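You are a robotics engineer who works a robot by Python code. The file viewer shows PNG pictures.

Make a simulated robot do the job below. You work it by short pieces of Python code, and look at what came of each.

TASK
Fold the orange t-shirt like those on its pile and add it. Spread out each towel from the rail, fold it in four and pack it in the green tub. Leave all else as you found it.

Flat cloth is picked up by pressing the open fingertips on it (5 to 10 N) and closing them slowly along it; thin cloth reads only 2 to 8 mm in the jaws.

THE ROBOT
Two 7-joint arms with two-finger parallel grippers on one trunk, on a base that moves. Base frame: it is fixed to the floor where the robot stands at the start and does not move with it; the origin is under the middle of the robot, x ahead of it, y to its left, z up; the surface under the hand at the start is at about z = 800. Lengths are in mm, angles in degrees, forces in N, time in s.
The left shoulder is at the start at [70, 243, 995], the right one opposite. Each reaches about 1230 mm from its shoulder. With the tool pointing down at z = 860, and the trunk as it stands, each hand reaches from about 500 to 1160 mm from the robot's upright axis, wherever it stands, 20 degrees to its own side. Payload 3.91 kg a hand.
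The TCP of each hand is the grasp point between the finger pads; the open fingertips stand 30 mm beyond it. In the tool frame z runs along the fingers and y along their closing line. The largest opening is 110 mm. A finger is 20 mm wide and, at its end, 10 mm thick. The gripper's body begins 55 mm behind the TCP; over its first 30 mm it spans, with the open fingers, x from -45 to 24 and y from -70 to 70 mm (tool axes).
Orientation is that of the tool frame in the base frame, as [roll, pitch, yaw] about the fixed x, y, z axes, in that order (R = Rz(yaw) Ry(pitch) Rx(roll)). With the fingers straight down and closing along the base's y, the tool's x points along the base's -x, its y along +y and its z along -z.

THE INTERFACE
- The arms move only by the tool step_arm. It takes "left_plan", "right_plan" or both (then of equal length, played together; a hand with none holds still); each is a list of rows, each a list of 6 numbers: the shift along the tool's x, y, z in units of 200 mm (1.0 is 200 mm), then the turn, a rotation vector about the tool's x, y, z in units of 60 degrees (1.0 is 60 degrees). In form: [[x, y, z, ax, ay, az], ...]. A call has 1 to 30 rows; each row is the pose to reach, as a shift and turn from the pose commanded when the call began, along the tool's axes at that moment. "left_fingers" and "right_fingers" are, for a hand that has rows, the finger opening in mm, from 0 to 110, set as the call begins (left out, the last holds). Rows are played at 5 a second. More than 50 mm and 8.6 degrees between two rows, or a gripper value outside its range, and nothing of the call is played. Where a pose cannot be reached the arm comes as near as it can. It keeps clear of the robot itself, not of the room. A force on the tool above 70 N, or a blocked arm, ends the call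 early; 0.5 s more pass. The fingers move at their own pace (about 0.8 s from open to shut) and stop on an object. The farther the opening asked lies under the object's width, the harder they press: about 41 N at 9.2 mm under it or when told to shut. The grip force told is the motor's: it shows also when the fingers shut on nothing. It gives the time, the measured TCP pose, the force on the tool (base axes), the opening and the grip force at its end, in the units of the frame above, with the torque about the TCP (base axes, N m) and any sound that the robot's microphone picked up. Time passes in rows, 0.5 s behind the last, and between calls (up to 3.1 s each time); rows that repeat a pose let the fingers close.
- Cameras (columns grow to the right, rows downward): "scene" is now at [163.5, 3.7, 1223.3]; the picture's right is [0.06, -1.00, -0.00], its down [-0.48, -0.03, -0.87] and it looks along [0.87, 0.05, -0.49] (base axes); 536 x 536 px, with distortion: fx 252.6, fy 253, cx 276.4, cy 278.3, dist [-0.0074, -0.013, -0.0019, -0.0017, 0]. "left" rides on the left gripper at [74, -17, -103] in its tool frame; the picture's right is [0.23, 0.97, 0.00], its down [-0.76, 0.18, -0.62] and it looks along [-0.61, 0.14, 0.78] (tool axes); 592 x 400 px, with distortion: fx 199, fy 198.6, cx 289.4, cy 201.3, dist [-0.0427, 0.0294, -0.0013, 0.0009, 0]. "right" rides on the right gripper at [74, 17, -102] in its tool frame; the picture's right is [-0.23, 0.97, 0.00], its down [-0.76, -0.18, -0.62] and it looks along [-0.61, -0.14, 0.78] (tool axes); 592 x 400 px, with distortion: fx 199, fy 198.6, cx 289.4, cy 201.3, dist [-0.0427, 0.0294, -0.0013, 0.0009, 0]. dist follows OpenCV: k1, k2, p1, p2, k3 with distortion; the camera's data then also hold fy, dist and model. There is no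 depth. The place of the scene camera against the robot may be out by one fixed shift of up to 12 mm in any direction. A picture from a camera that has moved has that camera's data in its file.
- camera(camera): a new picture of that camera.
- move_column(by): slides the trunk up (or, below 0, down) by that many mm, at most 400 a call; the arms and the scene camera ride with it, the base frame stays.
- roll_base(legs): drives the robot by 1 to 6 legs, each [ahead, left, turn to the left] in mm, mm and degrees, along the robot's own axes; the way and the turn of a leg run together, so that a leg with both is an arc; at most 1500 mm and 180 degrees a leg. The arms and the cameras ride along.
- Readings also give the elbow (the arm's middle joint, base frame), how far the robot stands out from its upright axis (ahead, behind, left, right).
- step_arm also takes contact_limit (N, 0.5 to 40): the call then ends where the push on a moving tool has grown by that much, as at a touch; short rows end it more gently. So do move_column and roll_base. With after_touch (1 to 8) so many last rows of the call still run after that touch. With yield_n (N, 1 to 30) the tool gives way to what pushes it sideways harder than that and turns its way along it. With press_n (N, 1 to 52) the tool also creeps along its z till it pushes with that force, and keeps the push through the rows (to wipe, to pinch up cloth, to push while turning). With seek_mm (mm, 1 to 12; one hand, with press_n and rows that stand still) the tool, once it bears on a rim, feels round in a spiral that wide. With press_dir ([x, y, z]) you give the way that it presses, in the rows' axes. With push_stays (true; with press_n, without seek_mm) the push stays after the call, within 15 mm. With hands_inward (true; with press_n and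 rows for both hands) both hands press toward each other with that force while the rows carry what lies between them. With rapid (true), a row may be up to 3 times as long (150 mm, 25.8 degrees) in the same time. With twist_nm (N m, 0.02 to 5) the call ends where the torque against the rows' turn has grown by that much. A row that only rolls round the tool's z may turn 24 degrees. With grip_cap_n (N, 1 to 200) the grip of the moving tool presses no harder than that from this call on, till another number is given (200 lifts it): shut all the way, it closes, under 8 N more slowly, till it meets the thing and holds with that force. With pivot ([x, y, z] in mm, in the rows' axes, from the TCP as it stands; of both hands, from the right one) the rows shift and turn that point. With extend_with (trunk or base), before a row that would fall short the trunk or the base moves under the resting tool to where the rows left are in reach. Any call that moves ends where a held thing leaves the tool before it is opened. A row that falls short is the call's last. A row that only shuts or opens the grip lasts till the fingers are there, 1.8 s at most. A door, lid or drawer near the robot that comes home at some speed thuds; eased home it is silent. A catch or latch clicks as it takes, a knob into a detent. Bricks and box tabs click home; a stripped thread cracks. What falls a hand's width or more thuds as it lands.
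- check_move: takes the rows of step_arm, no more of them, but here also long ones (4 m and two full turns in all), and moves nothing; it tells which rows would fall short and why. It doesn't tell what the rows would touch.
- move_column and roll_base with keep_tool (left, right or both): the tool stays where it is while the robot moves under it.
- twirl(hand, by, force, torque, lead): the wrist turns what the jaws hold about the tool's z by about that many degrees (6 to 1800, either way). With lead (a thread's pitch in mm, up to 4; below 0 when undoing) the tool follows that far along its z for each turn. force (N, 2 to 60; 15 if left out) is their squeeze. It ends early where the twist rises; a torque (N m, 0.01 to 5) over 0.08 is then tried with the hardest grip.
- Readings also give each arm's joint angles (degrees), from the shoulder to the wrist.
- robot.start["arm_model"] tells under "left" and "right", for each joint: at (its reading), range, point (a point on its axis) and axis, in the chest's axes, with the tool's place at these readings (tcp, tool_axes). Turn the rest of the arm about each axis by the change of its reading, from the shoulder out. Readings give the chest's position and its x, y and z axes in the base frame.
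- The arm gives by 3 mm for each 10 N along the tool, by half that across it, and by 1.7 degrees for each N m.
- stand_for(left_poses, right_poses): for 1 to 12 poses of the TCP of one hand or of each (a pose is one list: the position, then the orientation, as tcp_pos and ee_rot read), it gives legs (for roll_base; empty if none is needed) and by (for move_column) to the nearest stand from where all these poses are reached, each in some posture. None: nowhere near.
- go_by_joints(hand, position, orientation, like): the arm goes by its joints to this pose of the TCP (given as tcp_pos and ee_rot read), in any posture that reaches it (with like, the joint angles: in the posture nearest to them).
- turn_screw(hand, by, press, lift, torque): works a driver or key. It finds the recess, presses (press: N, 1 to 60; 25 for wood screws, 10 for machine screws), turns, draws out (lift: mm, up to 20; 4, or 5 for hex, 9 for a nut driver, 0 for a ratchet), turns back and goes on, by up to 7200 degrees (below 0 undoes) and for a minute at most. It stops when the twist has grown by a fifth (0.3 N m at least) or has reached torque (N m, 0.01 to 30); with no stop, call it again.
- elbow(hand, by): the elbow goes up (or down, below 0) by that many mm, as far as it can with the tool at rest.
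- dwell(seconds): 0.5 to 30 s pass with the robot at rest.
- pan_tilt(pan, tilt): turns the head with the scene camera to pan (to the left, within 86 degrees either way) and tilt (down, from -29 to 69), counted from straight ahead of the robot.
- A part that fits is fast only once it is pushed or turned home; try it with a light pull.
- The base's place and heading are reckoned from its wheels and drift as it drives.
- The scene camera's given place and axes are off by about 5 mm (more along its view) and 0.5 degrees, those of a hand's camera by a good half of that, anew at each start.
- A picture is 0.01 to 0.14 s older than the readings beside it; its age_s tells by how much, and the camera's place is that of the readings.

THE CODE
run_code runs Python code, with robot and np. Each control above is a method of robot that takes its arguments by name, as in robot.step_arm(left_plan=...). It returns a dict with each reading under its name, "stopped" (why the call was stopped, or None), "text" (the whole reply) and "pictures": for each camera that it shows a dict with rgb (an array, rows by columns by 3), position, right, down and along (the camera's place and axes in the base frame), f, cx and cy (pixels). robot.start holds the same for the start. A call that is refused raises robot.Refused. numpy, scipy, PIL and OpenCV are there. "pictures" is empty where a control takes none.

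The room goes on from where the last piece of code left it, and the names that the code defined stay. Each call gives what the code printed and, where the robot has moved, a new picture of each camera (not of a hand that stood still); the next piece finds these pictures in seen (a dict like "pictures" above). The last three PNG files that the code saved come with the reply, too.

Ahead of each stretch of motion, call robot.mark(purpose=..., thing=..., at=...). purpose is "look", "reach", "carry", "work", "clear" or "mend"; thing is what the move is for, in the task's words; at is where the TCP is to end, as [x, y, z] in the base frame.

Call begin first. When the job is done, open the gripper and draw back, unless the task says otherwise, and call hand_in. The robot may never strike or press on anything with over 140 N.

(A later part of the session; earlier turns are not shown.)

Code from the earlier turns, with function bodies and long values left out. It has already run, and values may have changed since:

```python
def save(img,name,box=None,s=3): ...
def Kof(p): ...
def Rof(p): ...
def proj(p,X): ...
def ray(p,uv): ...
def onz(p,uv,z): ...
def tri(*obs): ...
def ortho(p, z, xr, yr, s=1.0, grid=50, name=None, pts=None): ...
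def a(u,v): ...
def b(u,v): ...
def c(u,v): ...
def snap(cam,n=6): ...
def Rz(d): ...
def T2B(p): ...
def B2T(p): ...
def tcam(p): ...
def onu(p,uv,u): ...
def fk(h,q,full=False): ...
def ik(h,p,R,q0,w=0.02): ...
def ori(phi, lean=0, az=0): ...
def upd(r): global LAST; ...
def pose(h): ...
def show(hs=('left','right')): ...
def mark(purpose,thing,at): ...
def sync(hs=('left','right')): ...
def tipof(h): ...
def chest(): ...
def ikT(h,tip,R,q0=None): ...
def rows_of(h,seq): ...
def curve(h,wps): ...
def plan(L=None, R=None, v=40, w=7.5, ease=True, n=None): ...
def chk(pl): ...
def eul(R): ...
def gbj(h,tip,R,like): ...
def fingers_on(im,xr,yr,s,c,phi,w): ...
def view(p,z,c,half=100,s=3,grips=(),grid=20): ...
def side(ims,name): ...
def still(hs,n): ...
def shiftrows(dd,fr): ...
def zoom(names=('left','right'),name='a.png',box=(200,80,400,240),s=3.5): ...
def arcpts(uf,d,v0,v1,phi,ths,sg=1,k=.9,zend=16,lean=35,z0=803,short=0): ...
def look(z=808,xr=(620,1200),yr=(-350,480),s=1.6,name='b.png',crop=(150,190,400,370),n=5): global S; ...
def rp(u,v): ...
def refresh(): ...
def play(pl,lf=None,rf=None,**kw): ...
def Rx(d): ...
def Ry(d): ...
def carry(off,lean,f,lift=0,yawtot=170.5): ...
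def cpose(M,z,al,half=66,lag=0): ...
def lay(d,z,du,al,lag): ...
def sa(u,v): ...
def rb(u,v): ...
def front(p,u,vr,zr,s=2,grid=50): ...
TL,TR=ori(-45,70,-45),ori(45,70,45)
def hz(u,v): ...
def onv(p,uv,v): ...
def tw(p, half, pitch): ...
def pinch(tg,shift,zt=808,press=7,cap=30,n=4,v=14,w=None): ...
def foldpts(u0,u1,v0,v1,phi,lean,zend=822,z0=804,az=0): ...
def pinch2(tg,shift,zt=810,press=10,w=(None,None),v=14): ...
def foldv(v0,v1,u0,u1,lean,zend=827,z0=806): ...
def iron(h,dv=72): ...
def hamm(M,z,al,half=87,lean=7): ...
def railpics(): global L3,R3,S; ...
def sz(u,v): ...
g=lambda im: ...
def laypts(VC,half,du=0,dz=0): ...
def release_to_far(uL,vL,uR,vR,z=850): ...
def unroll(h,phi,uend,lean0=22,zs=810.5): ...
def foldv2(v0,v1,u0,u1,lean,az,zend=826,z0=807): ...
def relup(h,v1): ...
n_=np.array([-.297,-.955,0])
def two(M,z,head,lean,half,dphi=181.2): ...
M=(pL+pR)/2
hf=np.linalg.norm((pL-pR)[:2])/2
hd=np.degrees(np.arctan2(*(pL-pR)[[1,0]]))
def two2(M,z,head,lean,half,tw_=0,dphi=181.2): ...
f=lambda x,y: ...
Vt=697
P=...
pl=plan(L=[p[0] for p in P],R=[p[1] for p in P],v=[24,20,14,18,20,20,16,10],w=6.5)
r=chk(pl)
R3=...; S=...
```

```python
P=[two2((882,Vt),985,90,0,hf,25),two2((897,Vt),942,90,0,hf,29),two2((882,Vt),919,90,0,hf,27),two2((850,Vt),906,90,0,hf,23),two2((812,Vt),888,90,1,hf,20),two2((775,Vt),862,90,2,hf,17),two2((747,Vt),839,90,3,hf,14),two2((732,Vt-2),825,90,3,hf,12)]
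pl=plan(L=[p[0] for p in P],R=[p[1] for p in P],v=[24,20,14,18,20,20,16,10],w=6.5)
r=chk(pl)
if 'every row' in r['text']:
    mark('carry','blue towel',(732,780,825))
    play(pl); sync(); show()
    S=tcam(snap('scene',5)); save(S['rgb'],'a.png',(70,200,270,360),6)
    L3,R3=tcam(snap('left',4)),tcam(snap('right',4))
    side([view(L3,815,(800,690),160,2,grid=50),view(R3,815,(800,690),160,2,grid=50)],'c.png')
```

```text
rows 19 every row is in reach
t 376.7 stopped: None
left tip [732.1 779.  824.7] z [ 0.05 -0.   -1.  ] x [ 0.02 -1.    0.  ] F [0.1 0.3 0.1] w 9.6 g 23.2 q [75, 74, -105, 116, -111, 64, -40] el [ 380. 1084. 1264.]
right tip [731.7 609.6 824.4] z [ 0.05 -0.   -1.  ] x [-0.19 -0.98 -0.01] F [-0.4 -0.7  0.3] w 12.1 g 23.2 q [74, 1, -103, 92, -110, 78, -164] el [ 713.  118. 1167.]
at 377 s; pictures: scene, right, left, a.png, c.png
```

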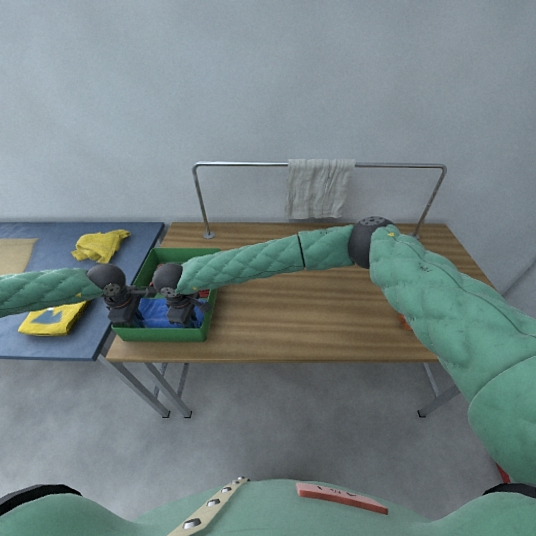

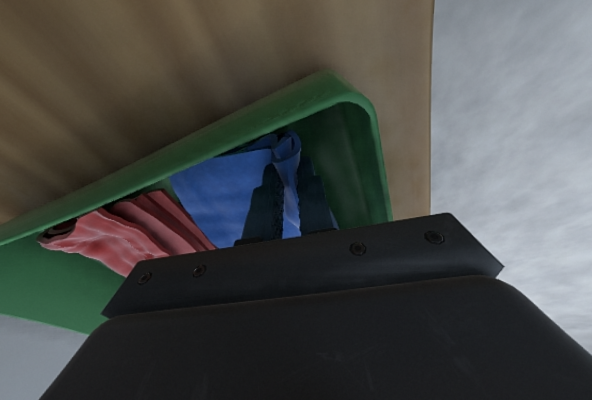

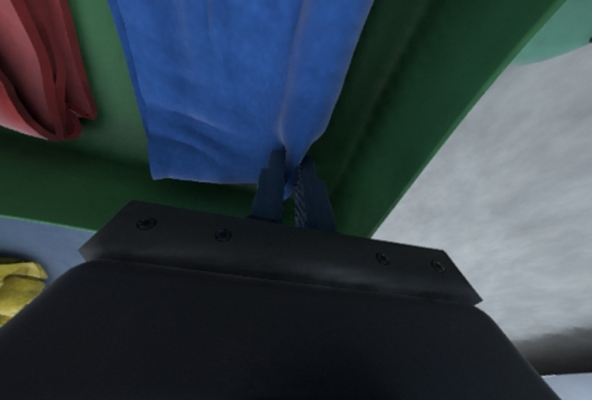

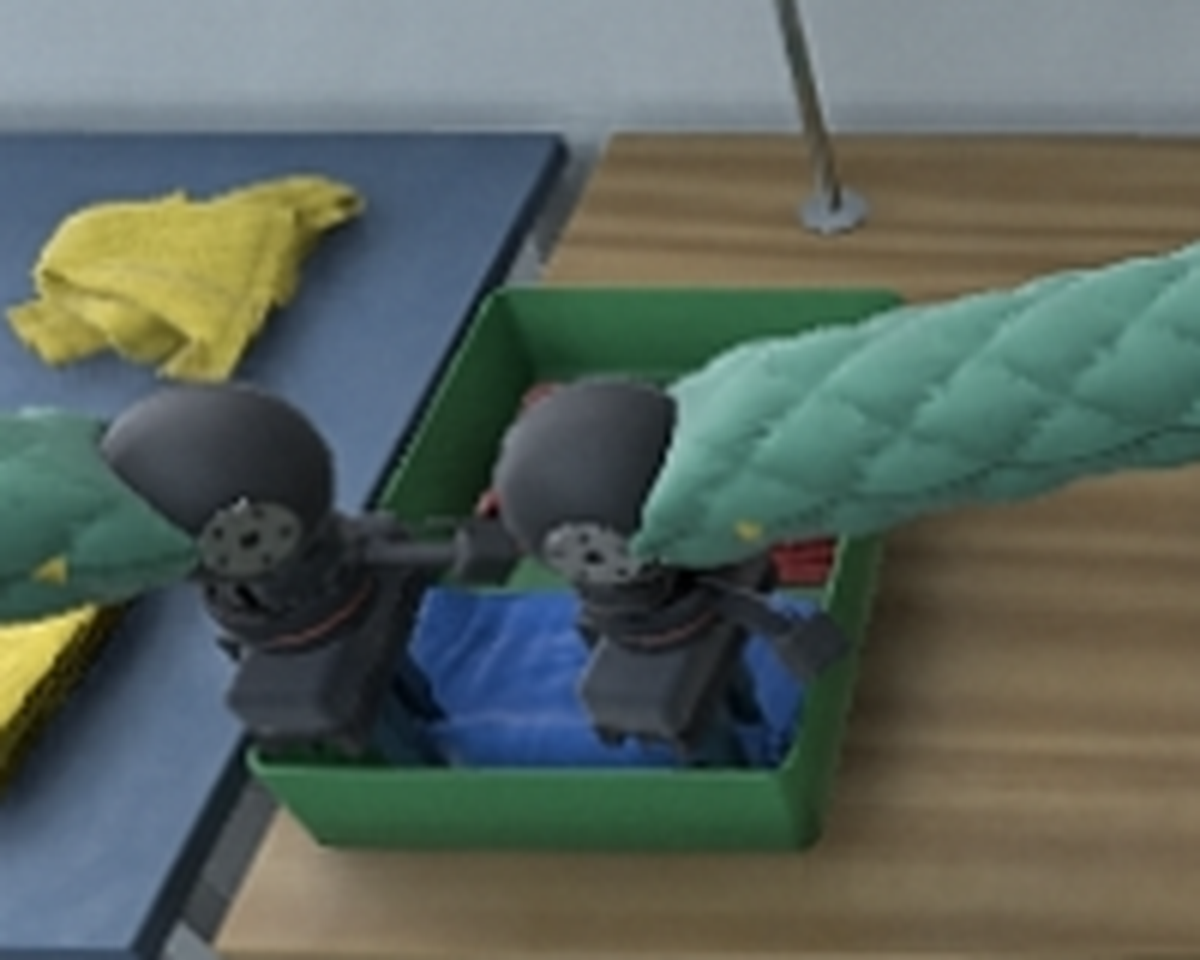

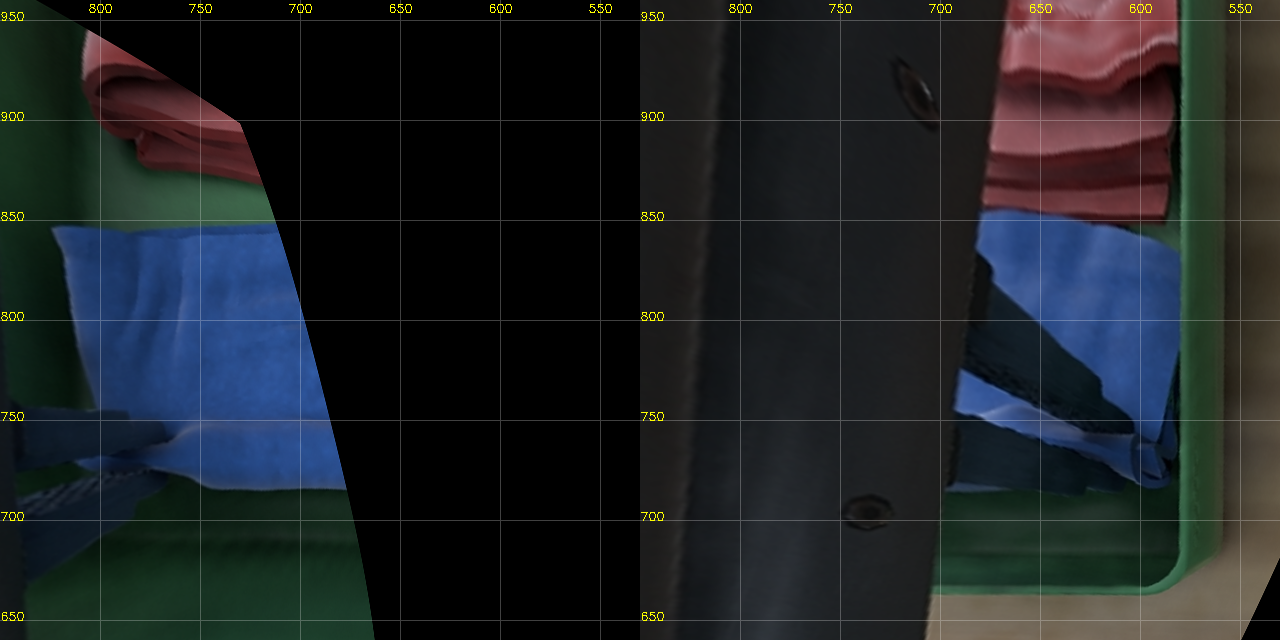

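```python
pL,RL=tipof('left'); pR,RR=tipof('right')
a=plan(L=[(pL+[1,0,10],RL),(pL+[4,0,80],RL)],R=[(pR+[1,0,10],RR),(pR+[4,0,80],RR)],v=[8,26],ease=False)
for h in a: a[h]=[(tipof(h)[0]+[0,0,-3],tipof(h)[1])]*2+a[h]
mark('clear','blue towel',(736,779,905))
play(a,lf=28,rf=28)
L=[((770,720,975),ori(275)),((880,560,1000),ori(285,15,-45)),((1010,430,985),ori(300,42,-45)),((1110,358,958),ori(312,64,-45)),((1163,320,947),TL)]
R=[((770,500,975),ori(232)),((850,300,1000),ori(165)),((980,120,990),ori(100,25,45)),((1100,15,962),ori(58,58,45)),((1165,12,952),TR)]
pl=plan(L=L,R=R,v=44,w=8.2)
r=chk(pl)
if 'every row' in r['text']:
    mark('reach','white towel',(1163,320,947))
    play(pl,lf=40,rf=40,grip_cap_n=200); sync(); show()
    railpics()
    S=tcam(snap('scene',6)); save(S['rgb'],'c.png',(90,140,390,360),4.3)
```

```text
rows 31 right hand would fall short: row 24 (row 24: joint 7 at its end (1 is at the shoulder); short by 17.0 mm and 233.0 degrees; another posture of the arm reaches the last pose; with extend_with the robot looks for a place from which the rows are in reach)
at 379 s; pictures: scene, right, left
```

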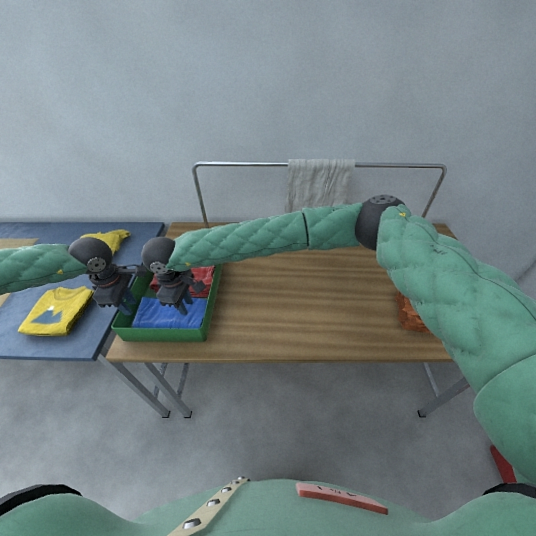

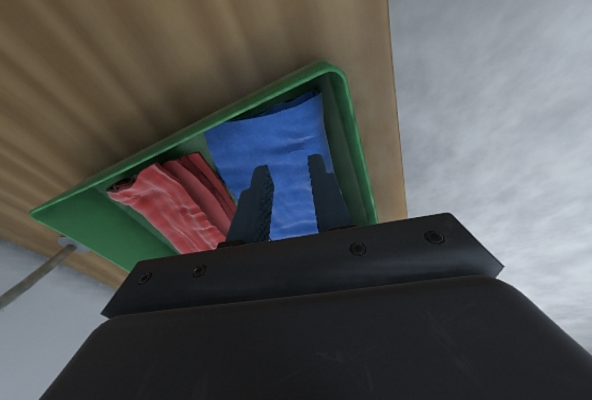

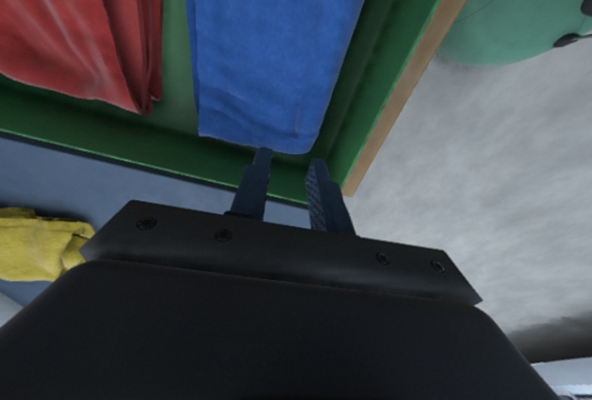

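```python
h1={h:s[:16] for h,s in pl.items()}; h2={h:s[16:] for h,s in pl.items()}
if 'every row' in chk(h1)['text']:
    mark('reach','white towel',(1163,320,947))
    play(h1,lf=40,rf=40,grip_cap_n=200)
    if 'every row' in chk(h2)['text']:
        play(h2); sync(); show()
        railpics()
        S=tcam(snap('scene',6)); save(S['rgb'],'c.png',(90,140,390,360),4.3)
```

```text
rows 16 every row is in reach
rows 15 every row is in reach
t 387.1 stopped: None
left tip [1165.4  321.1  947.9] z [ 0.66 -0.67 -0.34] x [ 0.24 -0.24  0.94] F [-0.5  0.4  0.1] w 39.6 g 0.0 q [64, 29, -80, 76, -119, 12, 8] el [ 645.  805. 1115.]
right tip [1165.3   13.5  952.2] z [ 0.66  0.67 -0.34] x [0.24 0.24 0.94] F [-0.5 -0.6 -0.1] w 40.1 g 0.0 q [50, 43, -52, 71, -65, 32, -59] el [ 525. -258. 1070.]
at 387 s; pictures: scene, right, left, a.png, b.png, c.png
```

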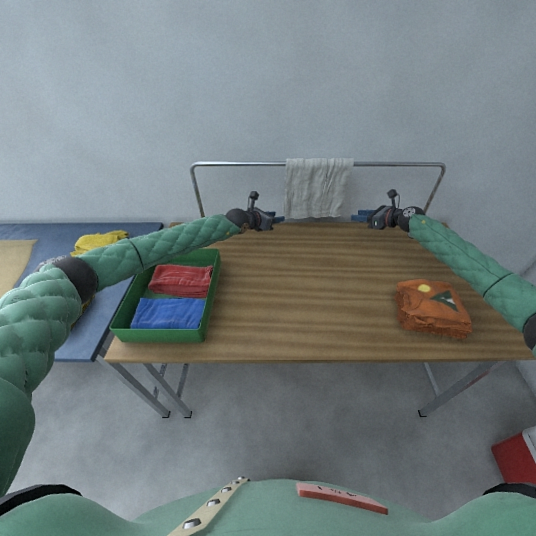

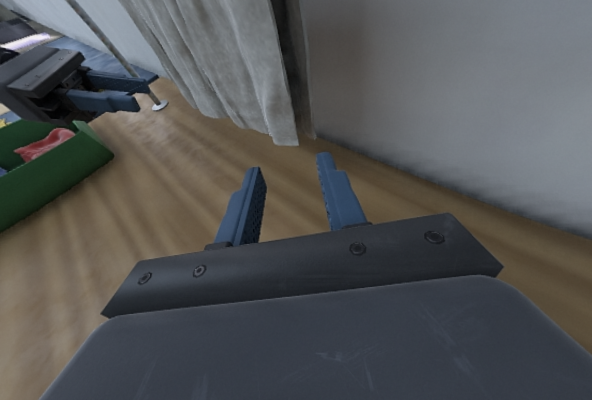

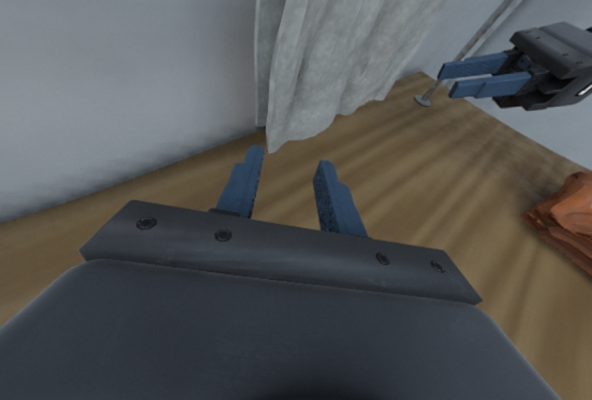

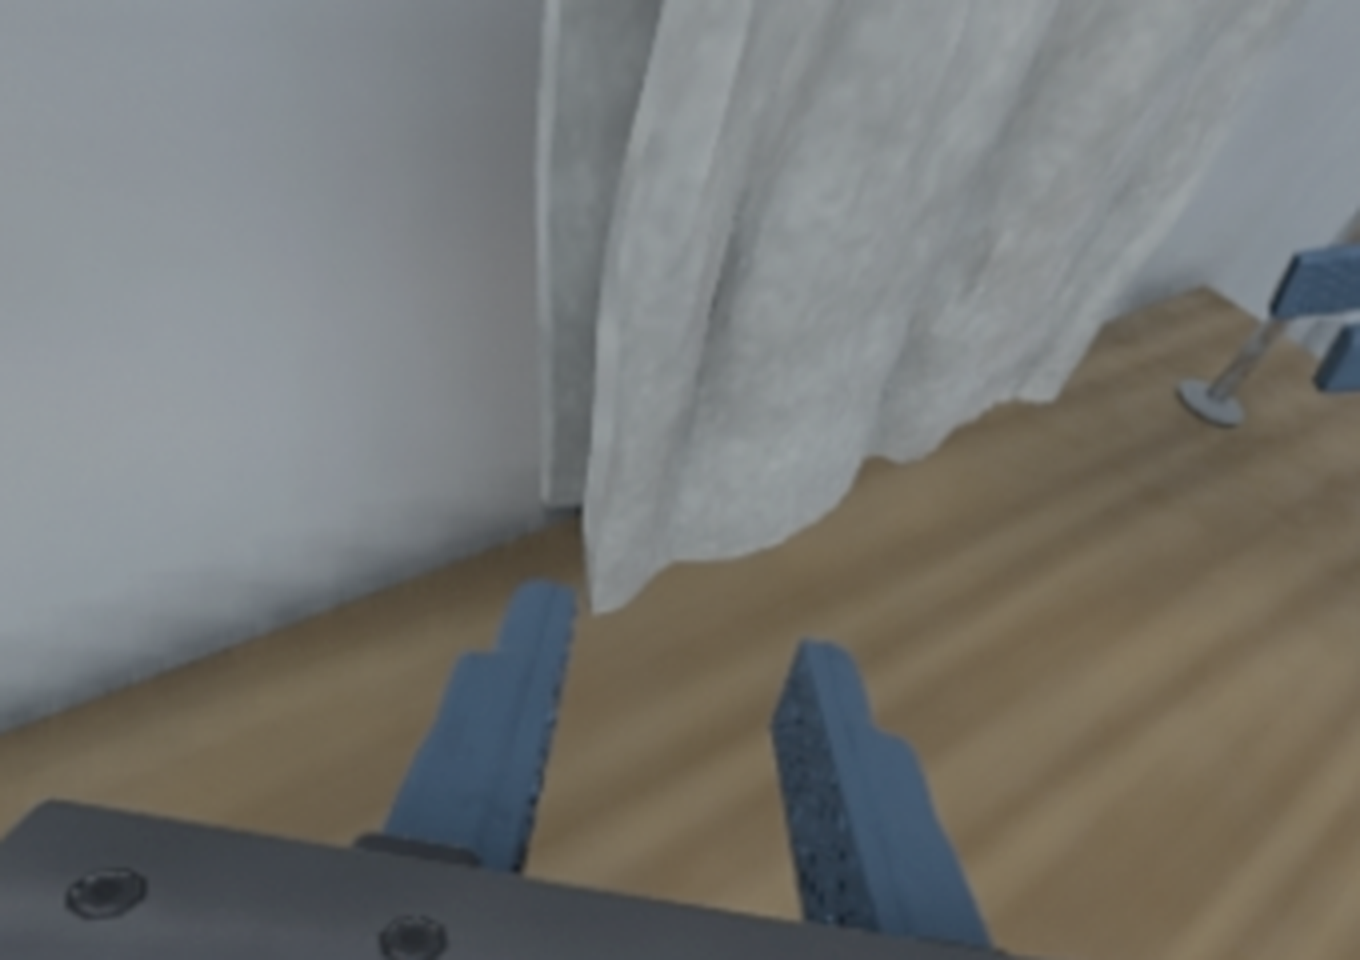

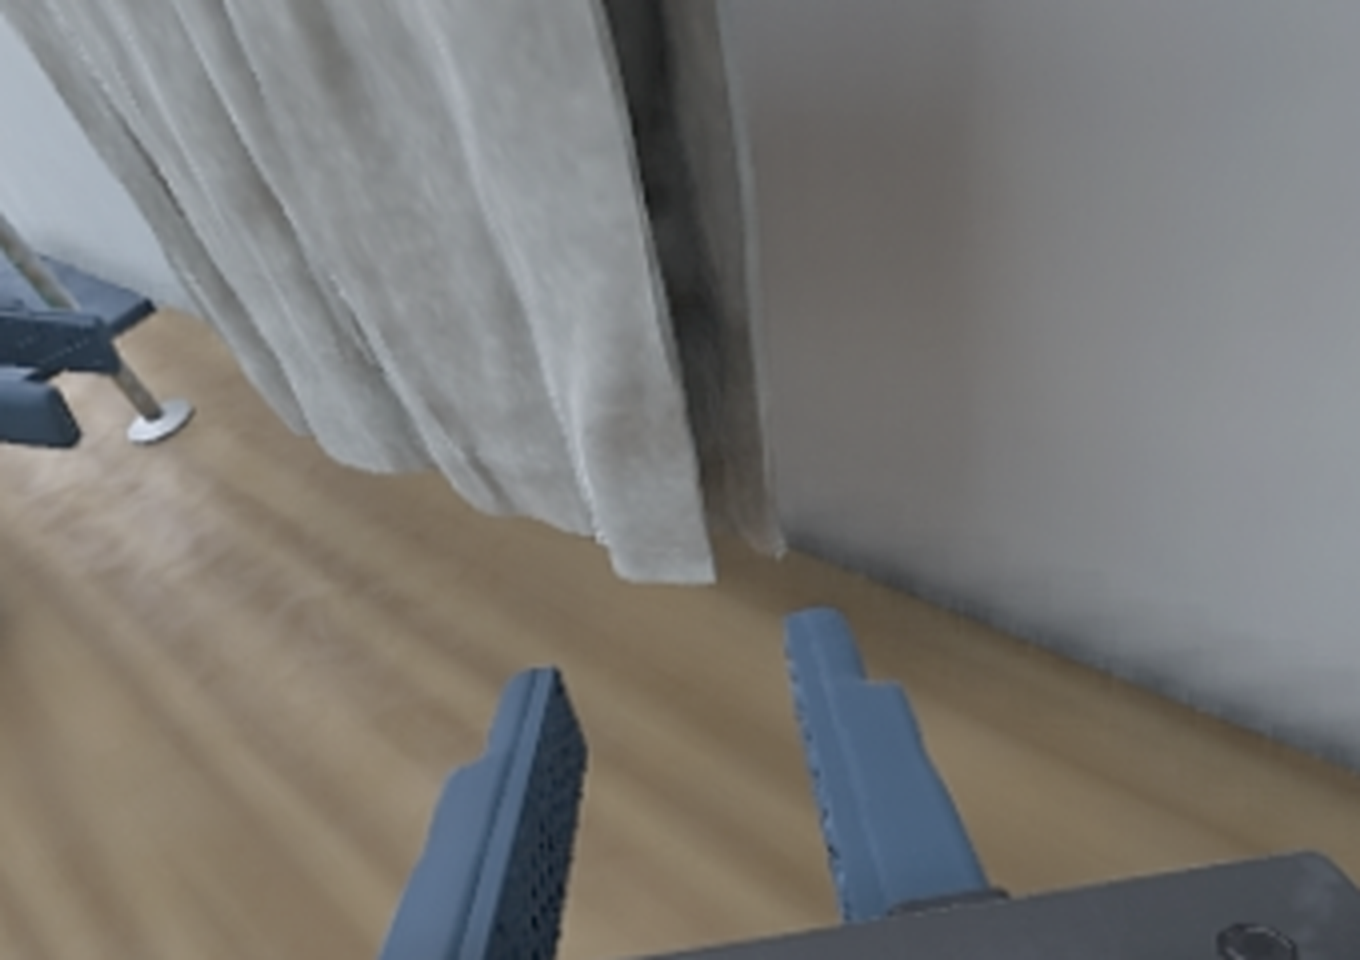

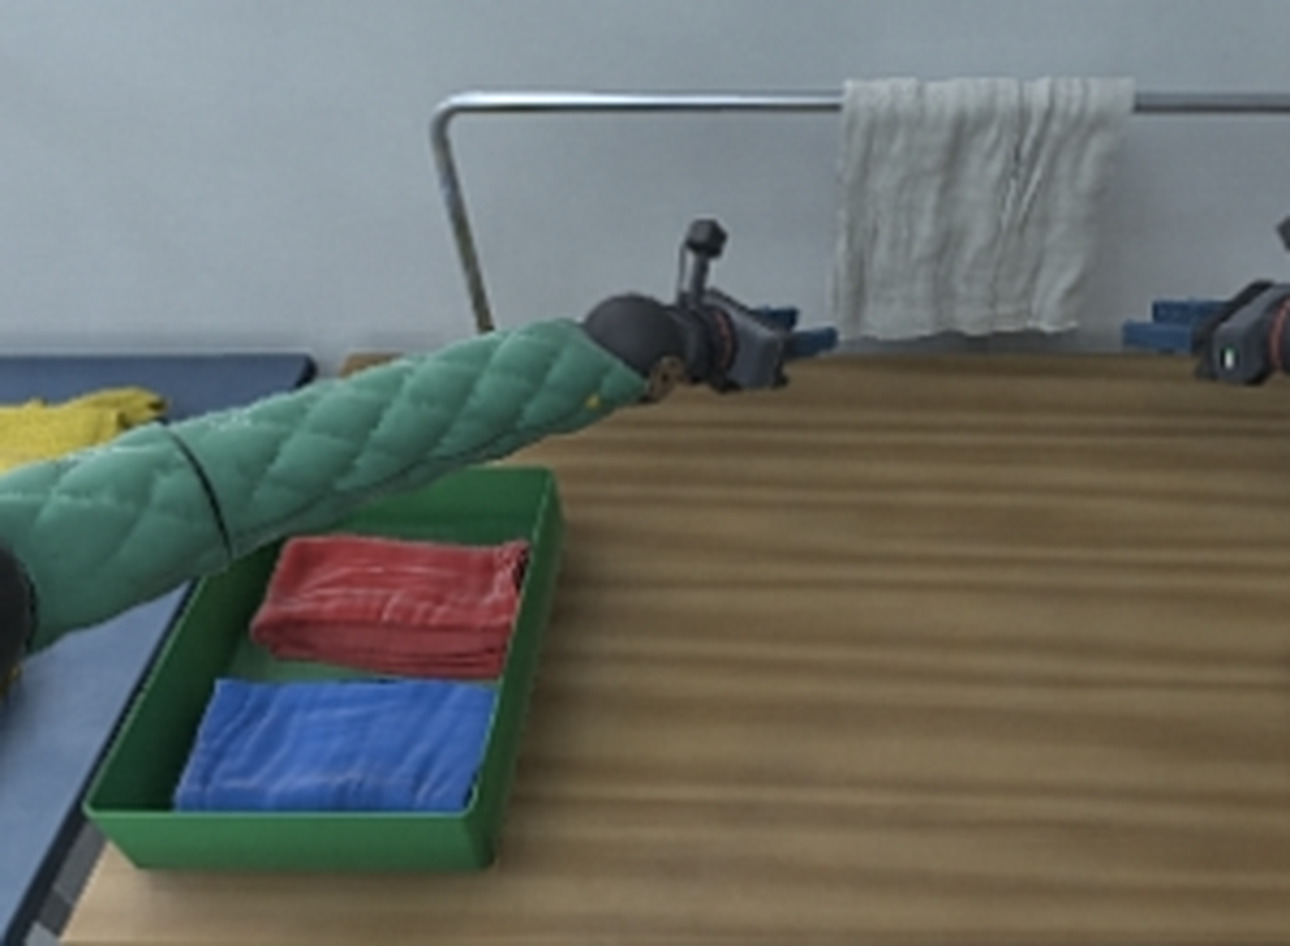

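```python
s2=lambda x,y:(90+x/4.3-.38,140+y/4.3-.38)
print('FL',tri((L3,hz(598,612)),(R3,hz(300,433))),tri((L3,hz(598,612)),(S,s2(838,338))))
print('FR',tri((R3,hz(714,582)),(L3,hz(1055,400))),tri((R3,hz(714,582)),(S,s2(1080,327))),tri((R3,hz(622,580)),(L3,hz(1055,400))))
for vv in (286,292,298): print('L',vv,[onv(L3,hz(*p),vv)[0].round(0).tolist() for p in [(598,612),(586,520),(595,400),(548,505),(552,400)]])
for vv in (46,52,58): print('R',vv,[onv(R3,hz(*p),vv)[0].round(0).tolist() for p in [(714,582),(702,480),(690,400),(776,556),(768,480),(760,400)]])
```

```text
FL (array([1214.9,  291.7,  901.8]), [4.3, 4.3]) (array([1220.1,  290. ,  903.1]), [0.9, 0.9])
FR (array([1218. ,   59.6,  910.6]), [0.6, 0.6]) (array([1210.9,   51. ,  921.3]), [0.0, 0.0]) (array([1207.2,   80.8,  917.3]), [4.3, 4.3])
L 286 [[1224.0, 286.0, 896.0], [1235.0, 286.0, 921.0], [1237.0, 286.0, 953.0], [1251.0, 286.0, 914.0], [1253.0, 286.0, 943.0]]
L 292 [[1218.0, 292.0, 905.0], [1228.0, 292.0, 928.0], [1231.0, 292.0, 959.0], [1243.0, 292.0, 921.0], [1245.0, 292.0, 950.0]]
L 298 [[1212.0, 298.0, 913.0], [1221.0, 298.0, 935.0], [1224.0, 298.0, 964.0], [1236.0, 298.0, 929.0], [1238.0, 298.0, 956.0]]
R 46 [[1207.0, 46.0, 927.0], [1210.0, 46.0, 955.0], [1212.0, 46.0, 973.0], [1230.0, 46.0, 917.0], [1231.0, 46.0, 940.0], [1232.0, 46.0, 961.0]]
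R 52 [[1212.0, 52.0, 920.0], [1215.0, 52.0, 949.0], [1217.0, 52.0, 969.0], [1237.0, 52.0, 909.0], [1238.0, 52.0, 933.0], [1239.0, 52.0, 955.0]]
R 58 [[1217.0, 58.0, 913.0], [1221.0, 58.0, 943.0], [1223.0, 58.0, 964.0], [1243.0, 58.0, 901.0], [1244.0, 58.0, 927.0], [1246.0, 58.0, 949.0]]
at 387 s; pictures: none, as the robot has not moved
```

```python
pl=plan(L=[((1205,300,926),TL),((1220,285,921),TL),((1223,266,920),TL)],R=[((1199,46,935),TR),((1213,63,932),TR),((1215,83,931),TR)],v=[24,14,11])
r=chk(pl)
if 'every row' in r['text']:
    mark('reach','white towel',(1223,266,920))
    play(pl); show()
    railpics()
```

```text
rows 7 every row is in reach
t 389.0 stopped: None
left tip [1222.   265.3  919.9] z [ 0.66 -0.67 -0.34] x [ 0.24 -0.24  0.94] F [-0.1  0.9 -0.1] w 39.6 g 0.0 q [80, 18, -110, 60, -100, -6, 12] el [ 715.  704. 1217.]
right tip [1215.5   82.1  931.4] z [ 0.67  0.66 -0.34] x [0.24 0.24 0.94] F [-0.5 -0.8  0. ] w 40.1 g 0.0 q [53, 35, -54, 63, -68, 30, -60] el [ 576. -194. 1063.]
at 390 s; pictures: scene, right, left, a.png, b.png, c.png
```

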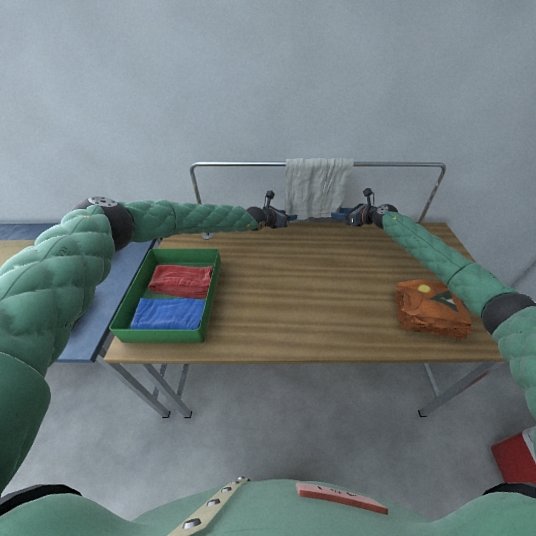

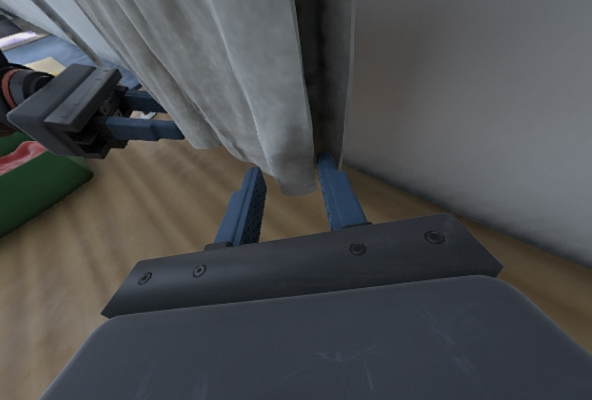

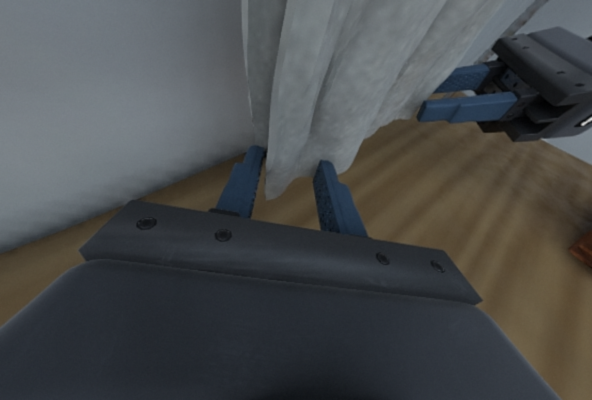

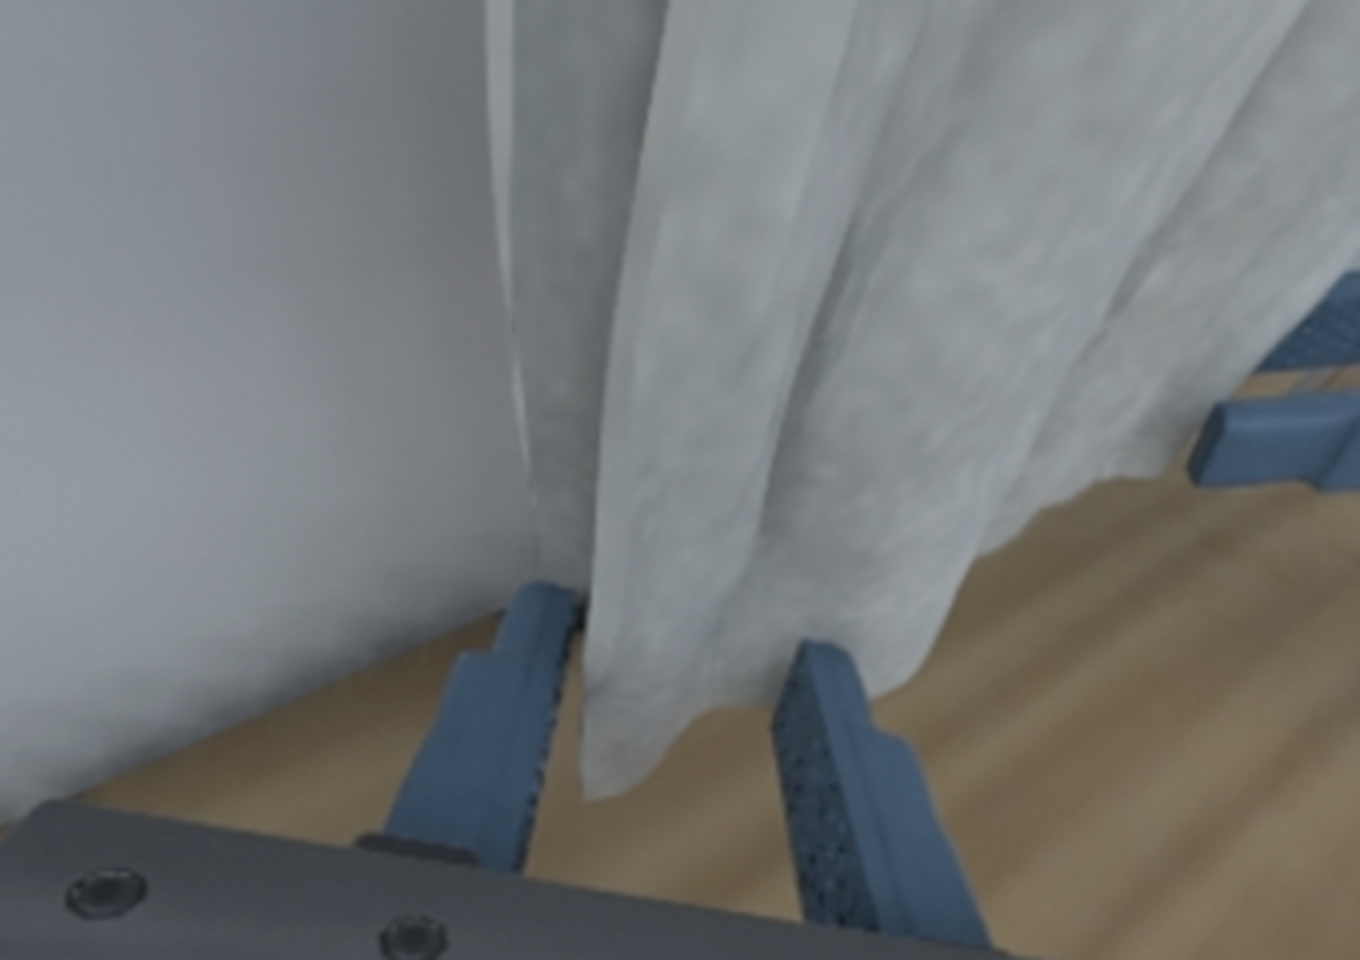

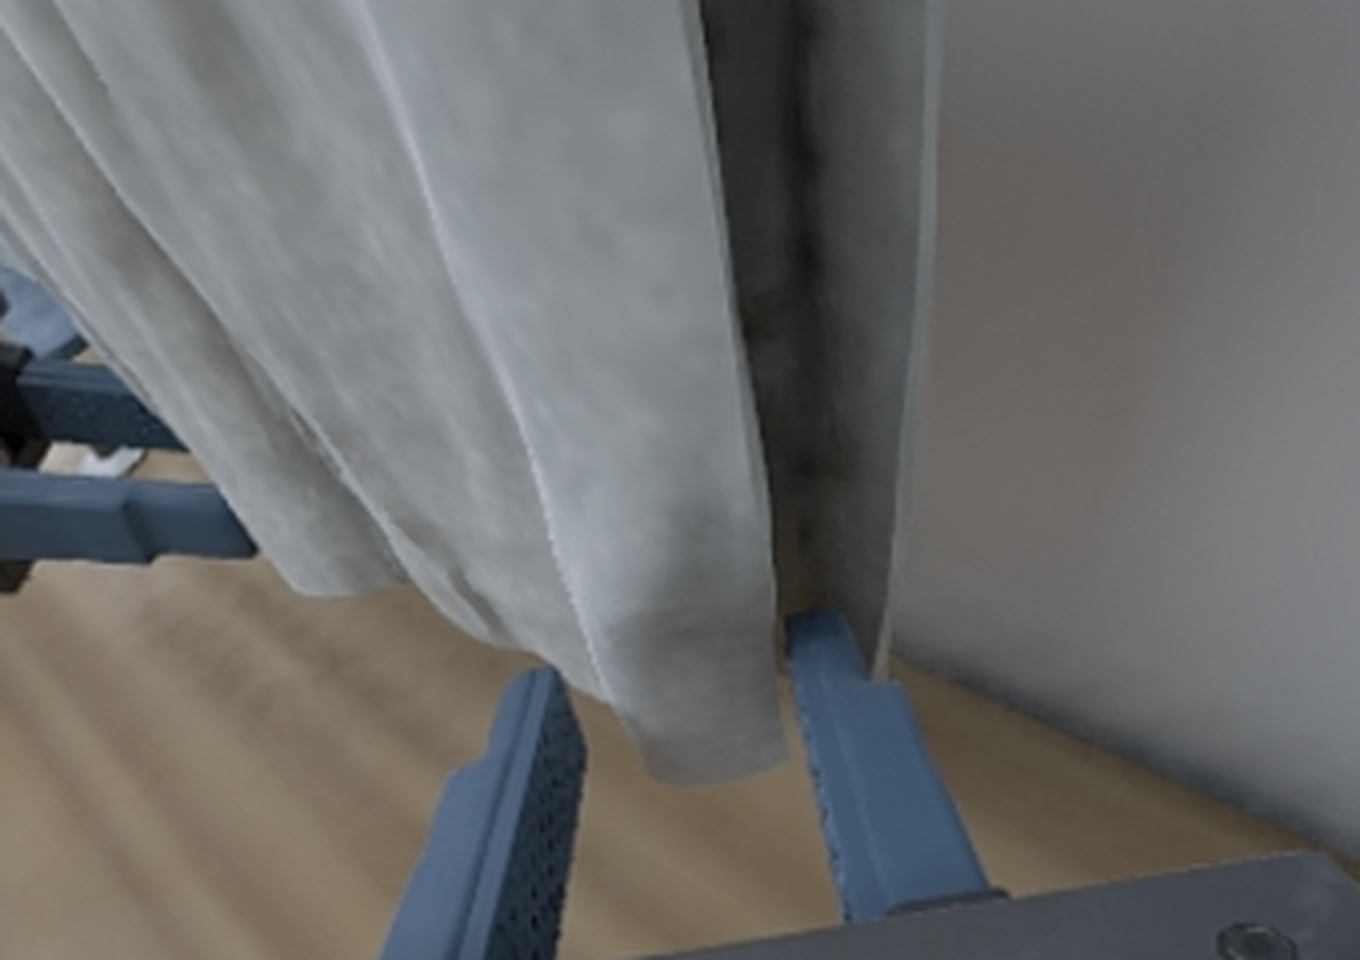

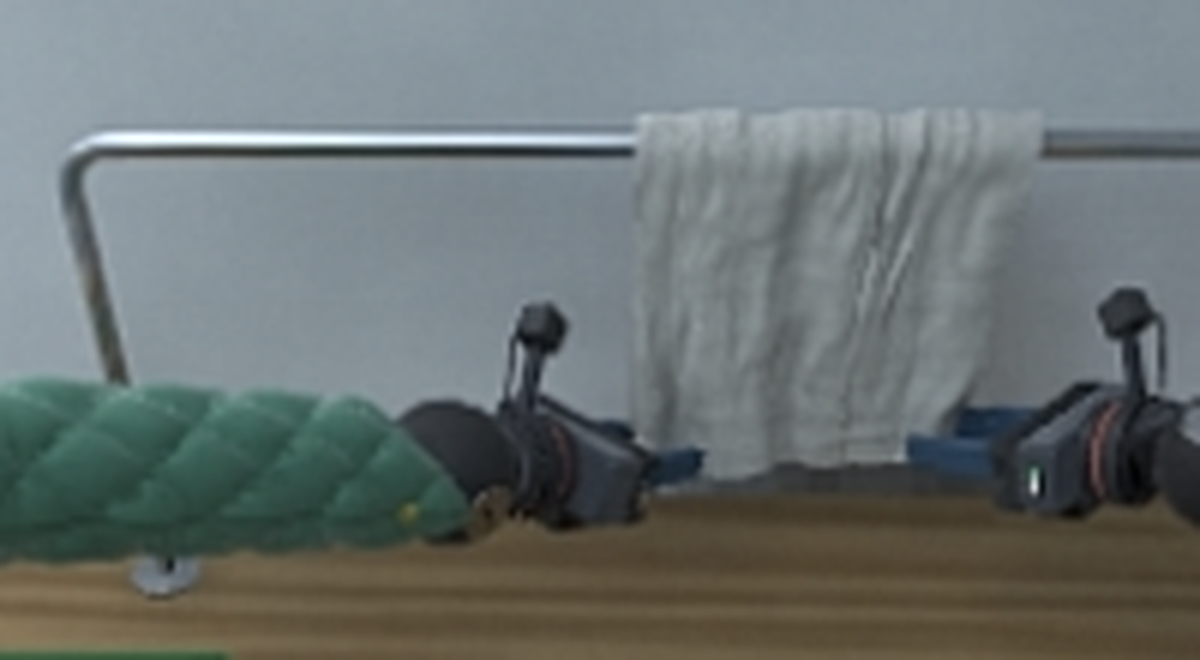

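```python
pL,_=tipof('left'); pR,_=tipof('right'); TR2=ori(61,70,61)
mark('reach','white towel',(1219,83,929))
play({'left':[(pL+2*TL[:,2],TL),(pL+3*TL[:,2],TL)],'right':[(pR+[1.5,0,0],ori(53,70,53)),(pR+[3,0,0],TR2)]})
play(shiftrows({'left':3*TL[:,2]+[0,1,0],'right':np.array([3,0,-1.])},[.5,1,1,1]),lf=0,rf=0,grip_cap_n=30); show()
zoom()
vc=174
P=[tw((1150,vc,938),92,8),tw((1060,vc+5,1010),96,25),tw((995,vc+12,1130),99,55),tw((965,vc+22,1300),101,80),tw((950,vc+36,1485),102,85)]
pl=plan(L=[p[0] for p in P],R=[p[1] for p in P],v=[25,34,36,36,34])
r=chk(pl)
```

```text
t 392.2 stopped: None
left tip [1226.2  262.3  917.4] z [ 0.66 -0.67 -0.35] x [ 0.25 -0.25  0.94] F [-0.5  0.8 -0.3] w 5.5 g 31.7 q [80, 17, -111, 59, -100, -6, 13] el [ 716.  697. 1218.]
right tip [1221.1   82.5  930.5] z [ 0.46  0.82 -0.34] x [0.17 0.3  0.94] F [-0.7 -0.8  0.1] w 3.2 g 26.8 q [56, 29, -48, 48, -59, 53, -79] el [ 613. -146. 1071.]
rows 23 every row is in reach
at 393 s; pictures: scene, right, left, a.png
```

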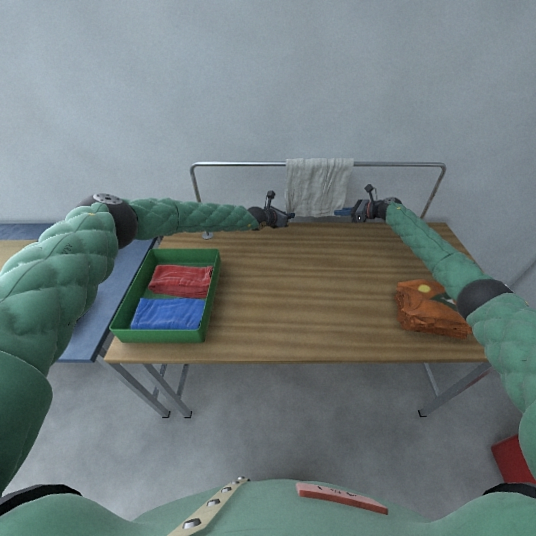

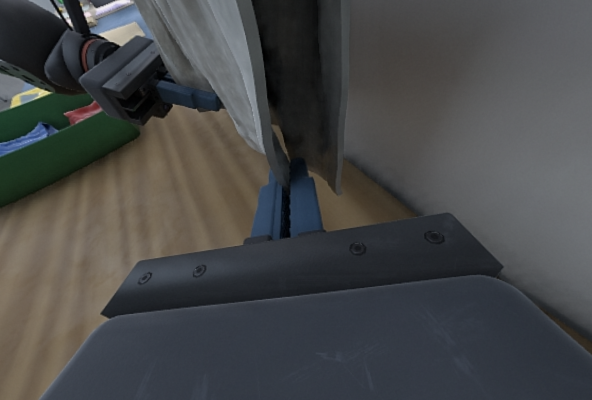

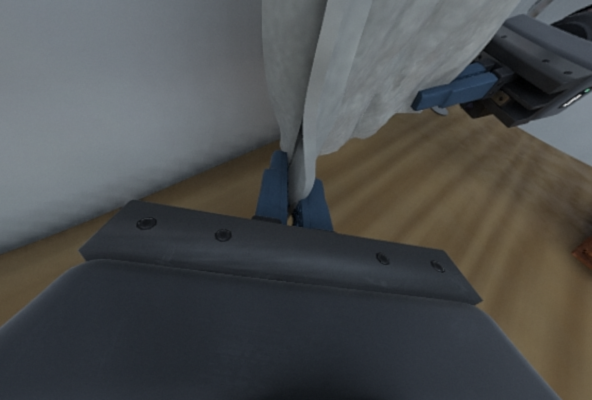

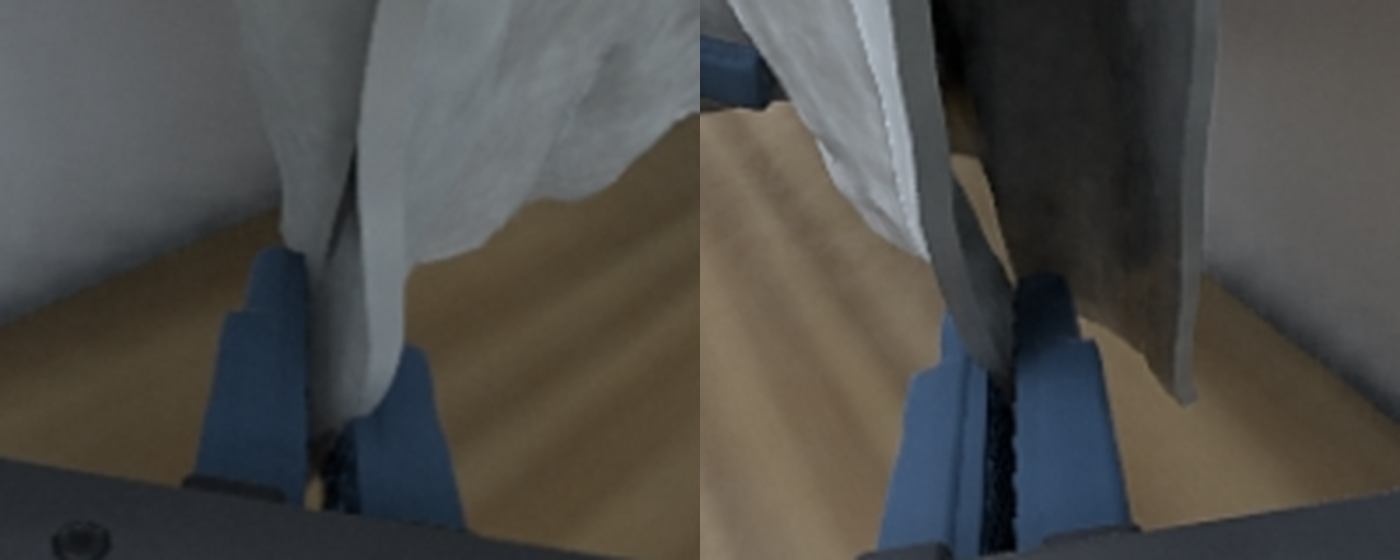

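```python
L3,R3=tcam(snap('left',8)),tcam(snap('right',8))
def stretch(im,lo,hi): return np.clip((im.astype(float)-lo)/(hi-lo)*255,0,255)
save(stretch(L3['rgb'],20,150),'a.png',(240,60,350,230),7)
save(stretch(R3['rgb'],10,190),'b.png',(140,30,300,170),7)
S=tcam(snap('scene',8)); save(g(S['rgb']),'c.png',(260,150,380,235),10)
```

```text
at 393 s; pictures: a.png, b.png, c.png
```

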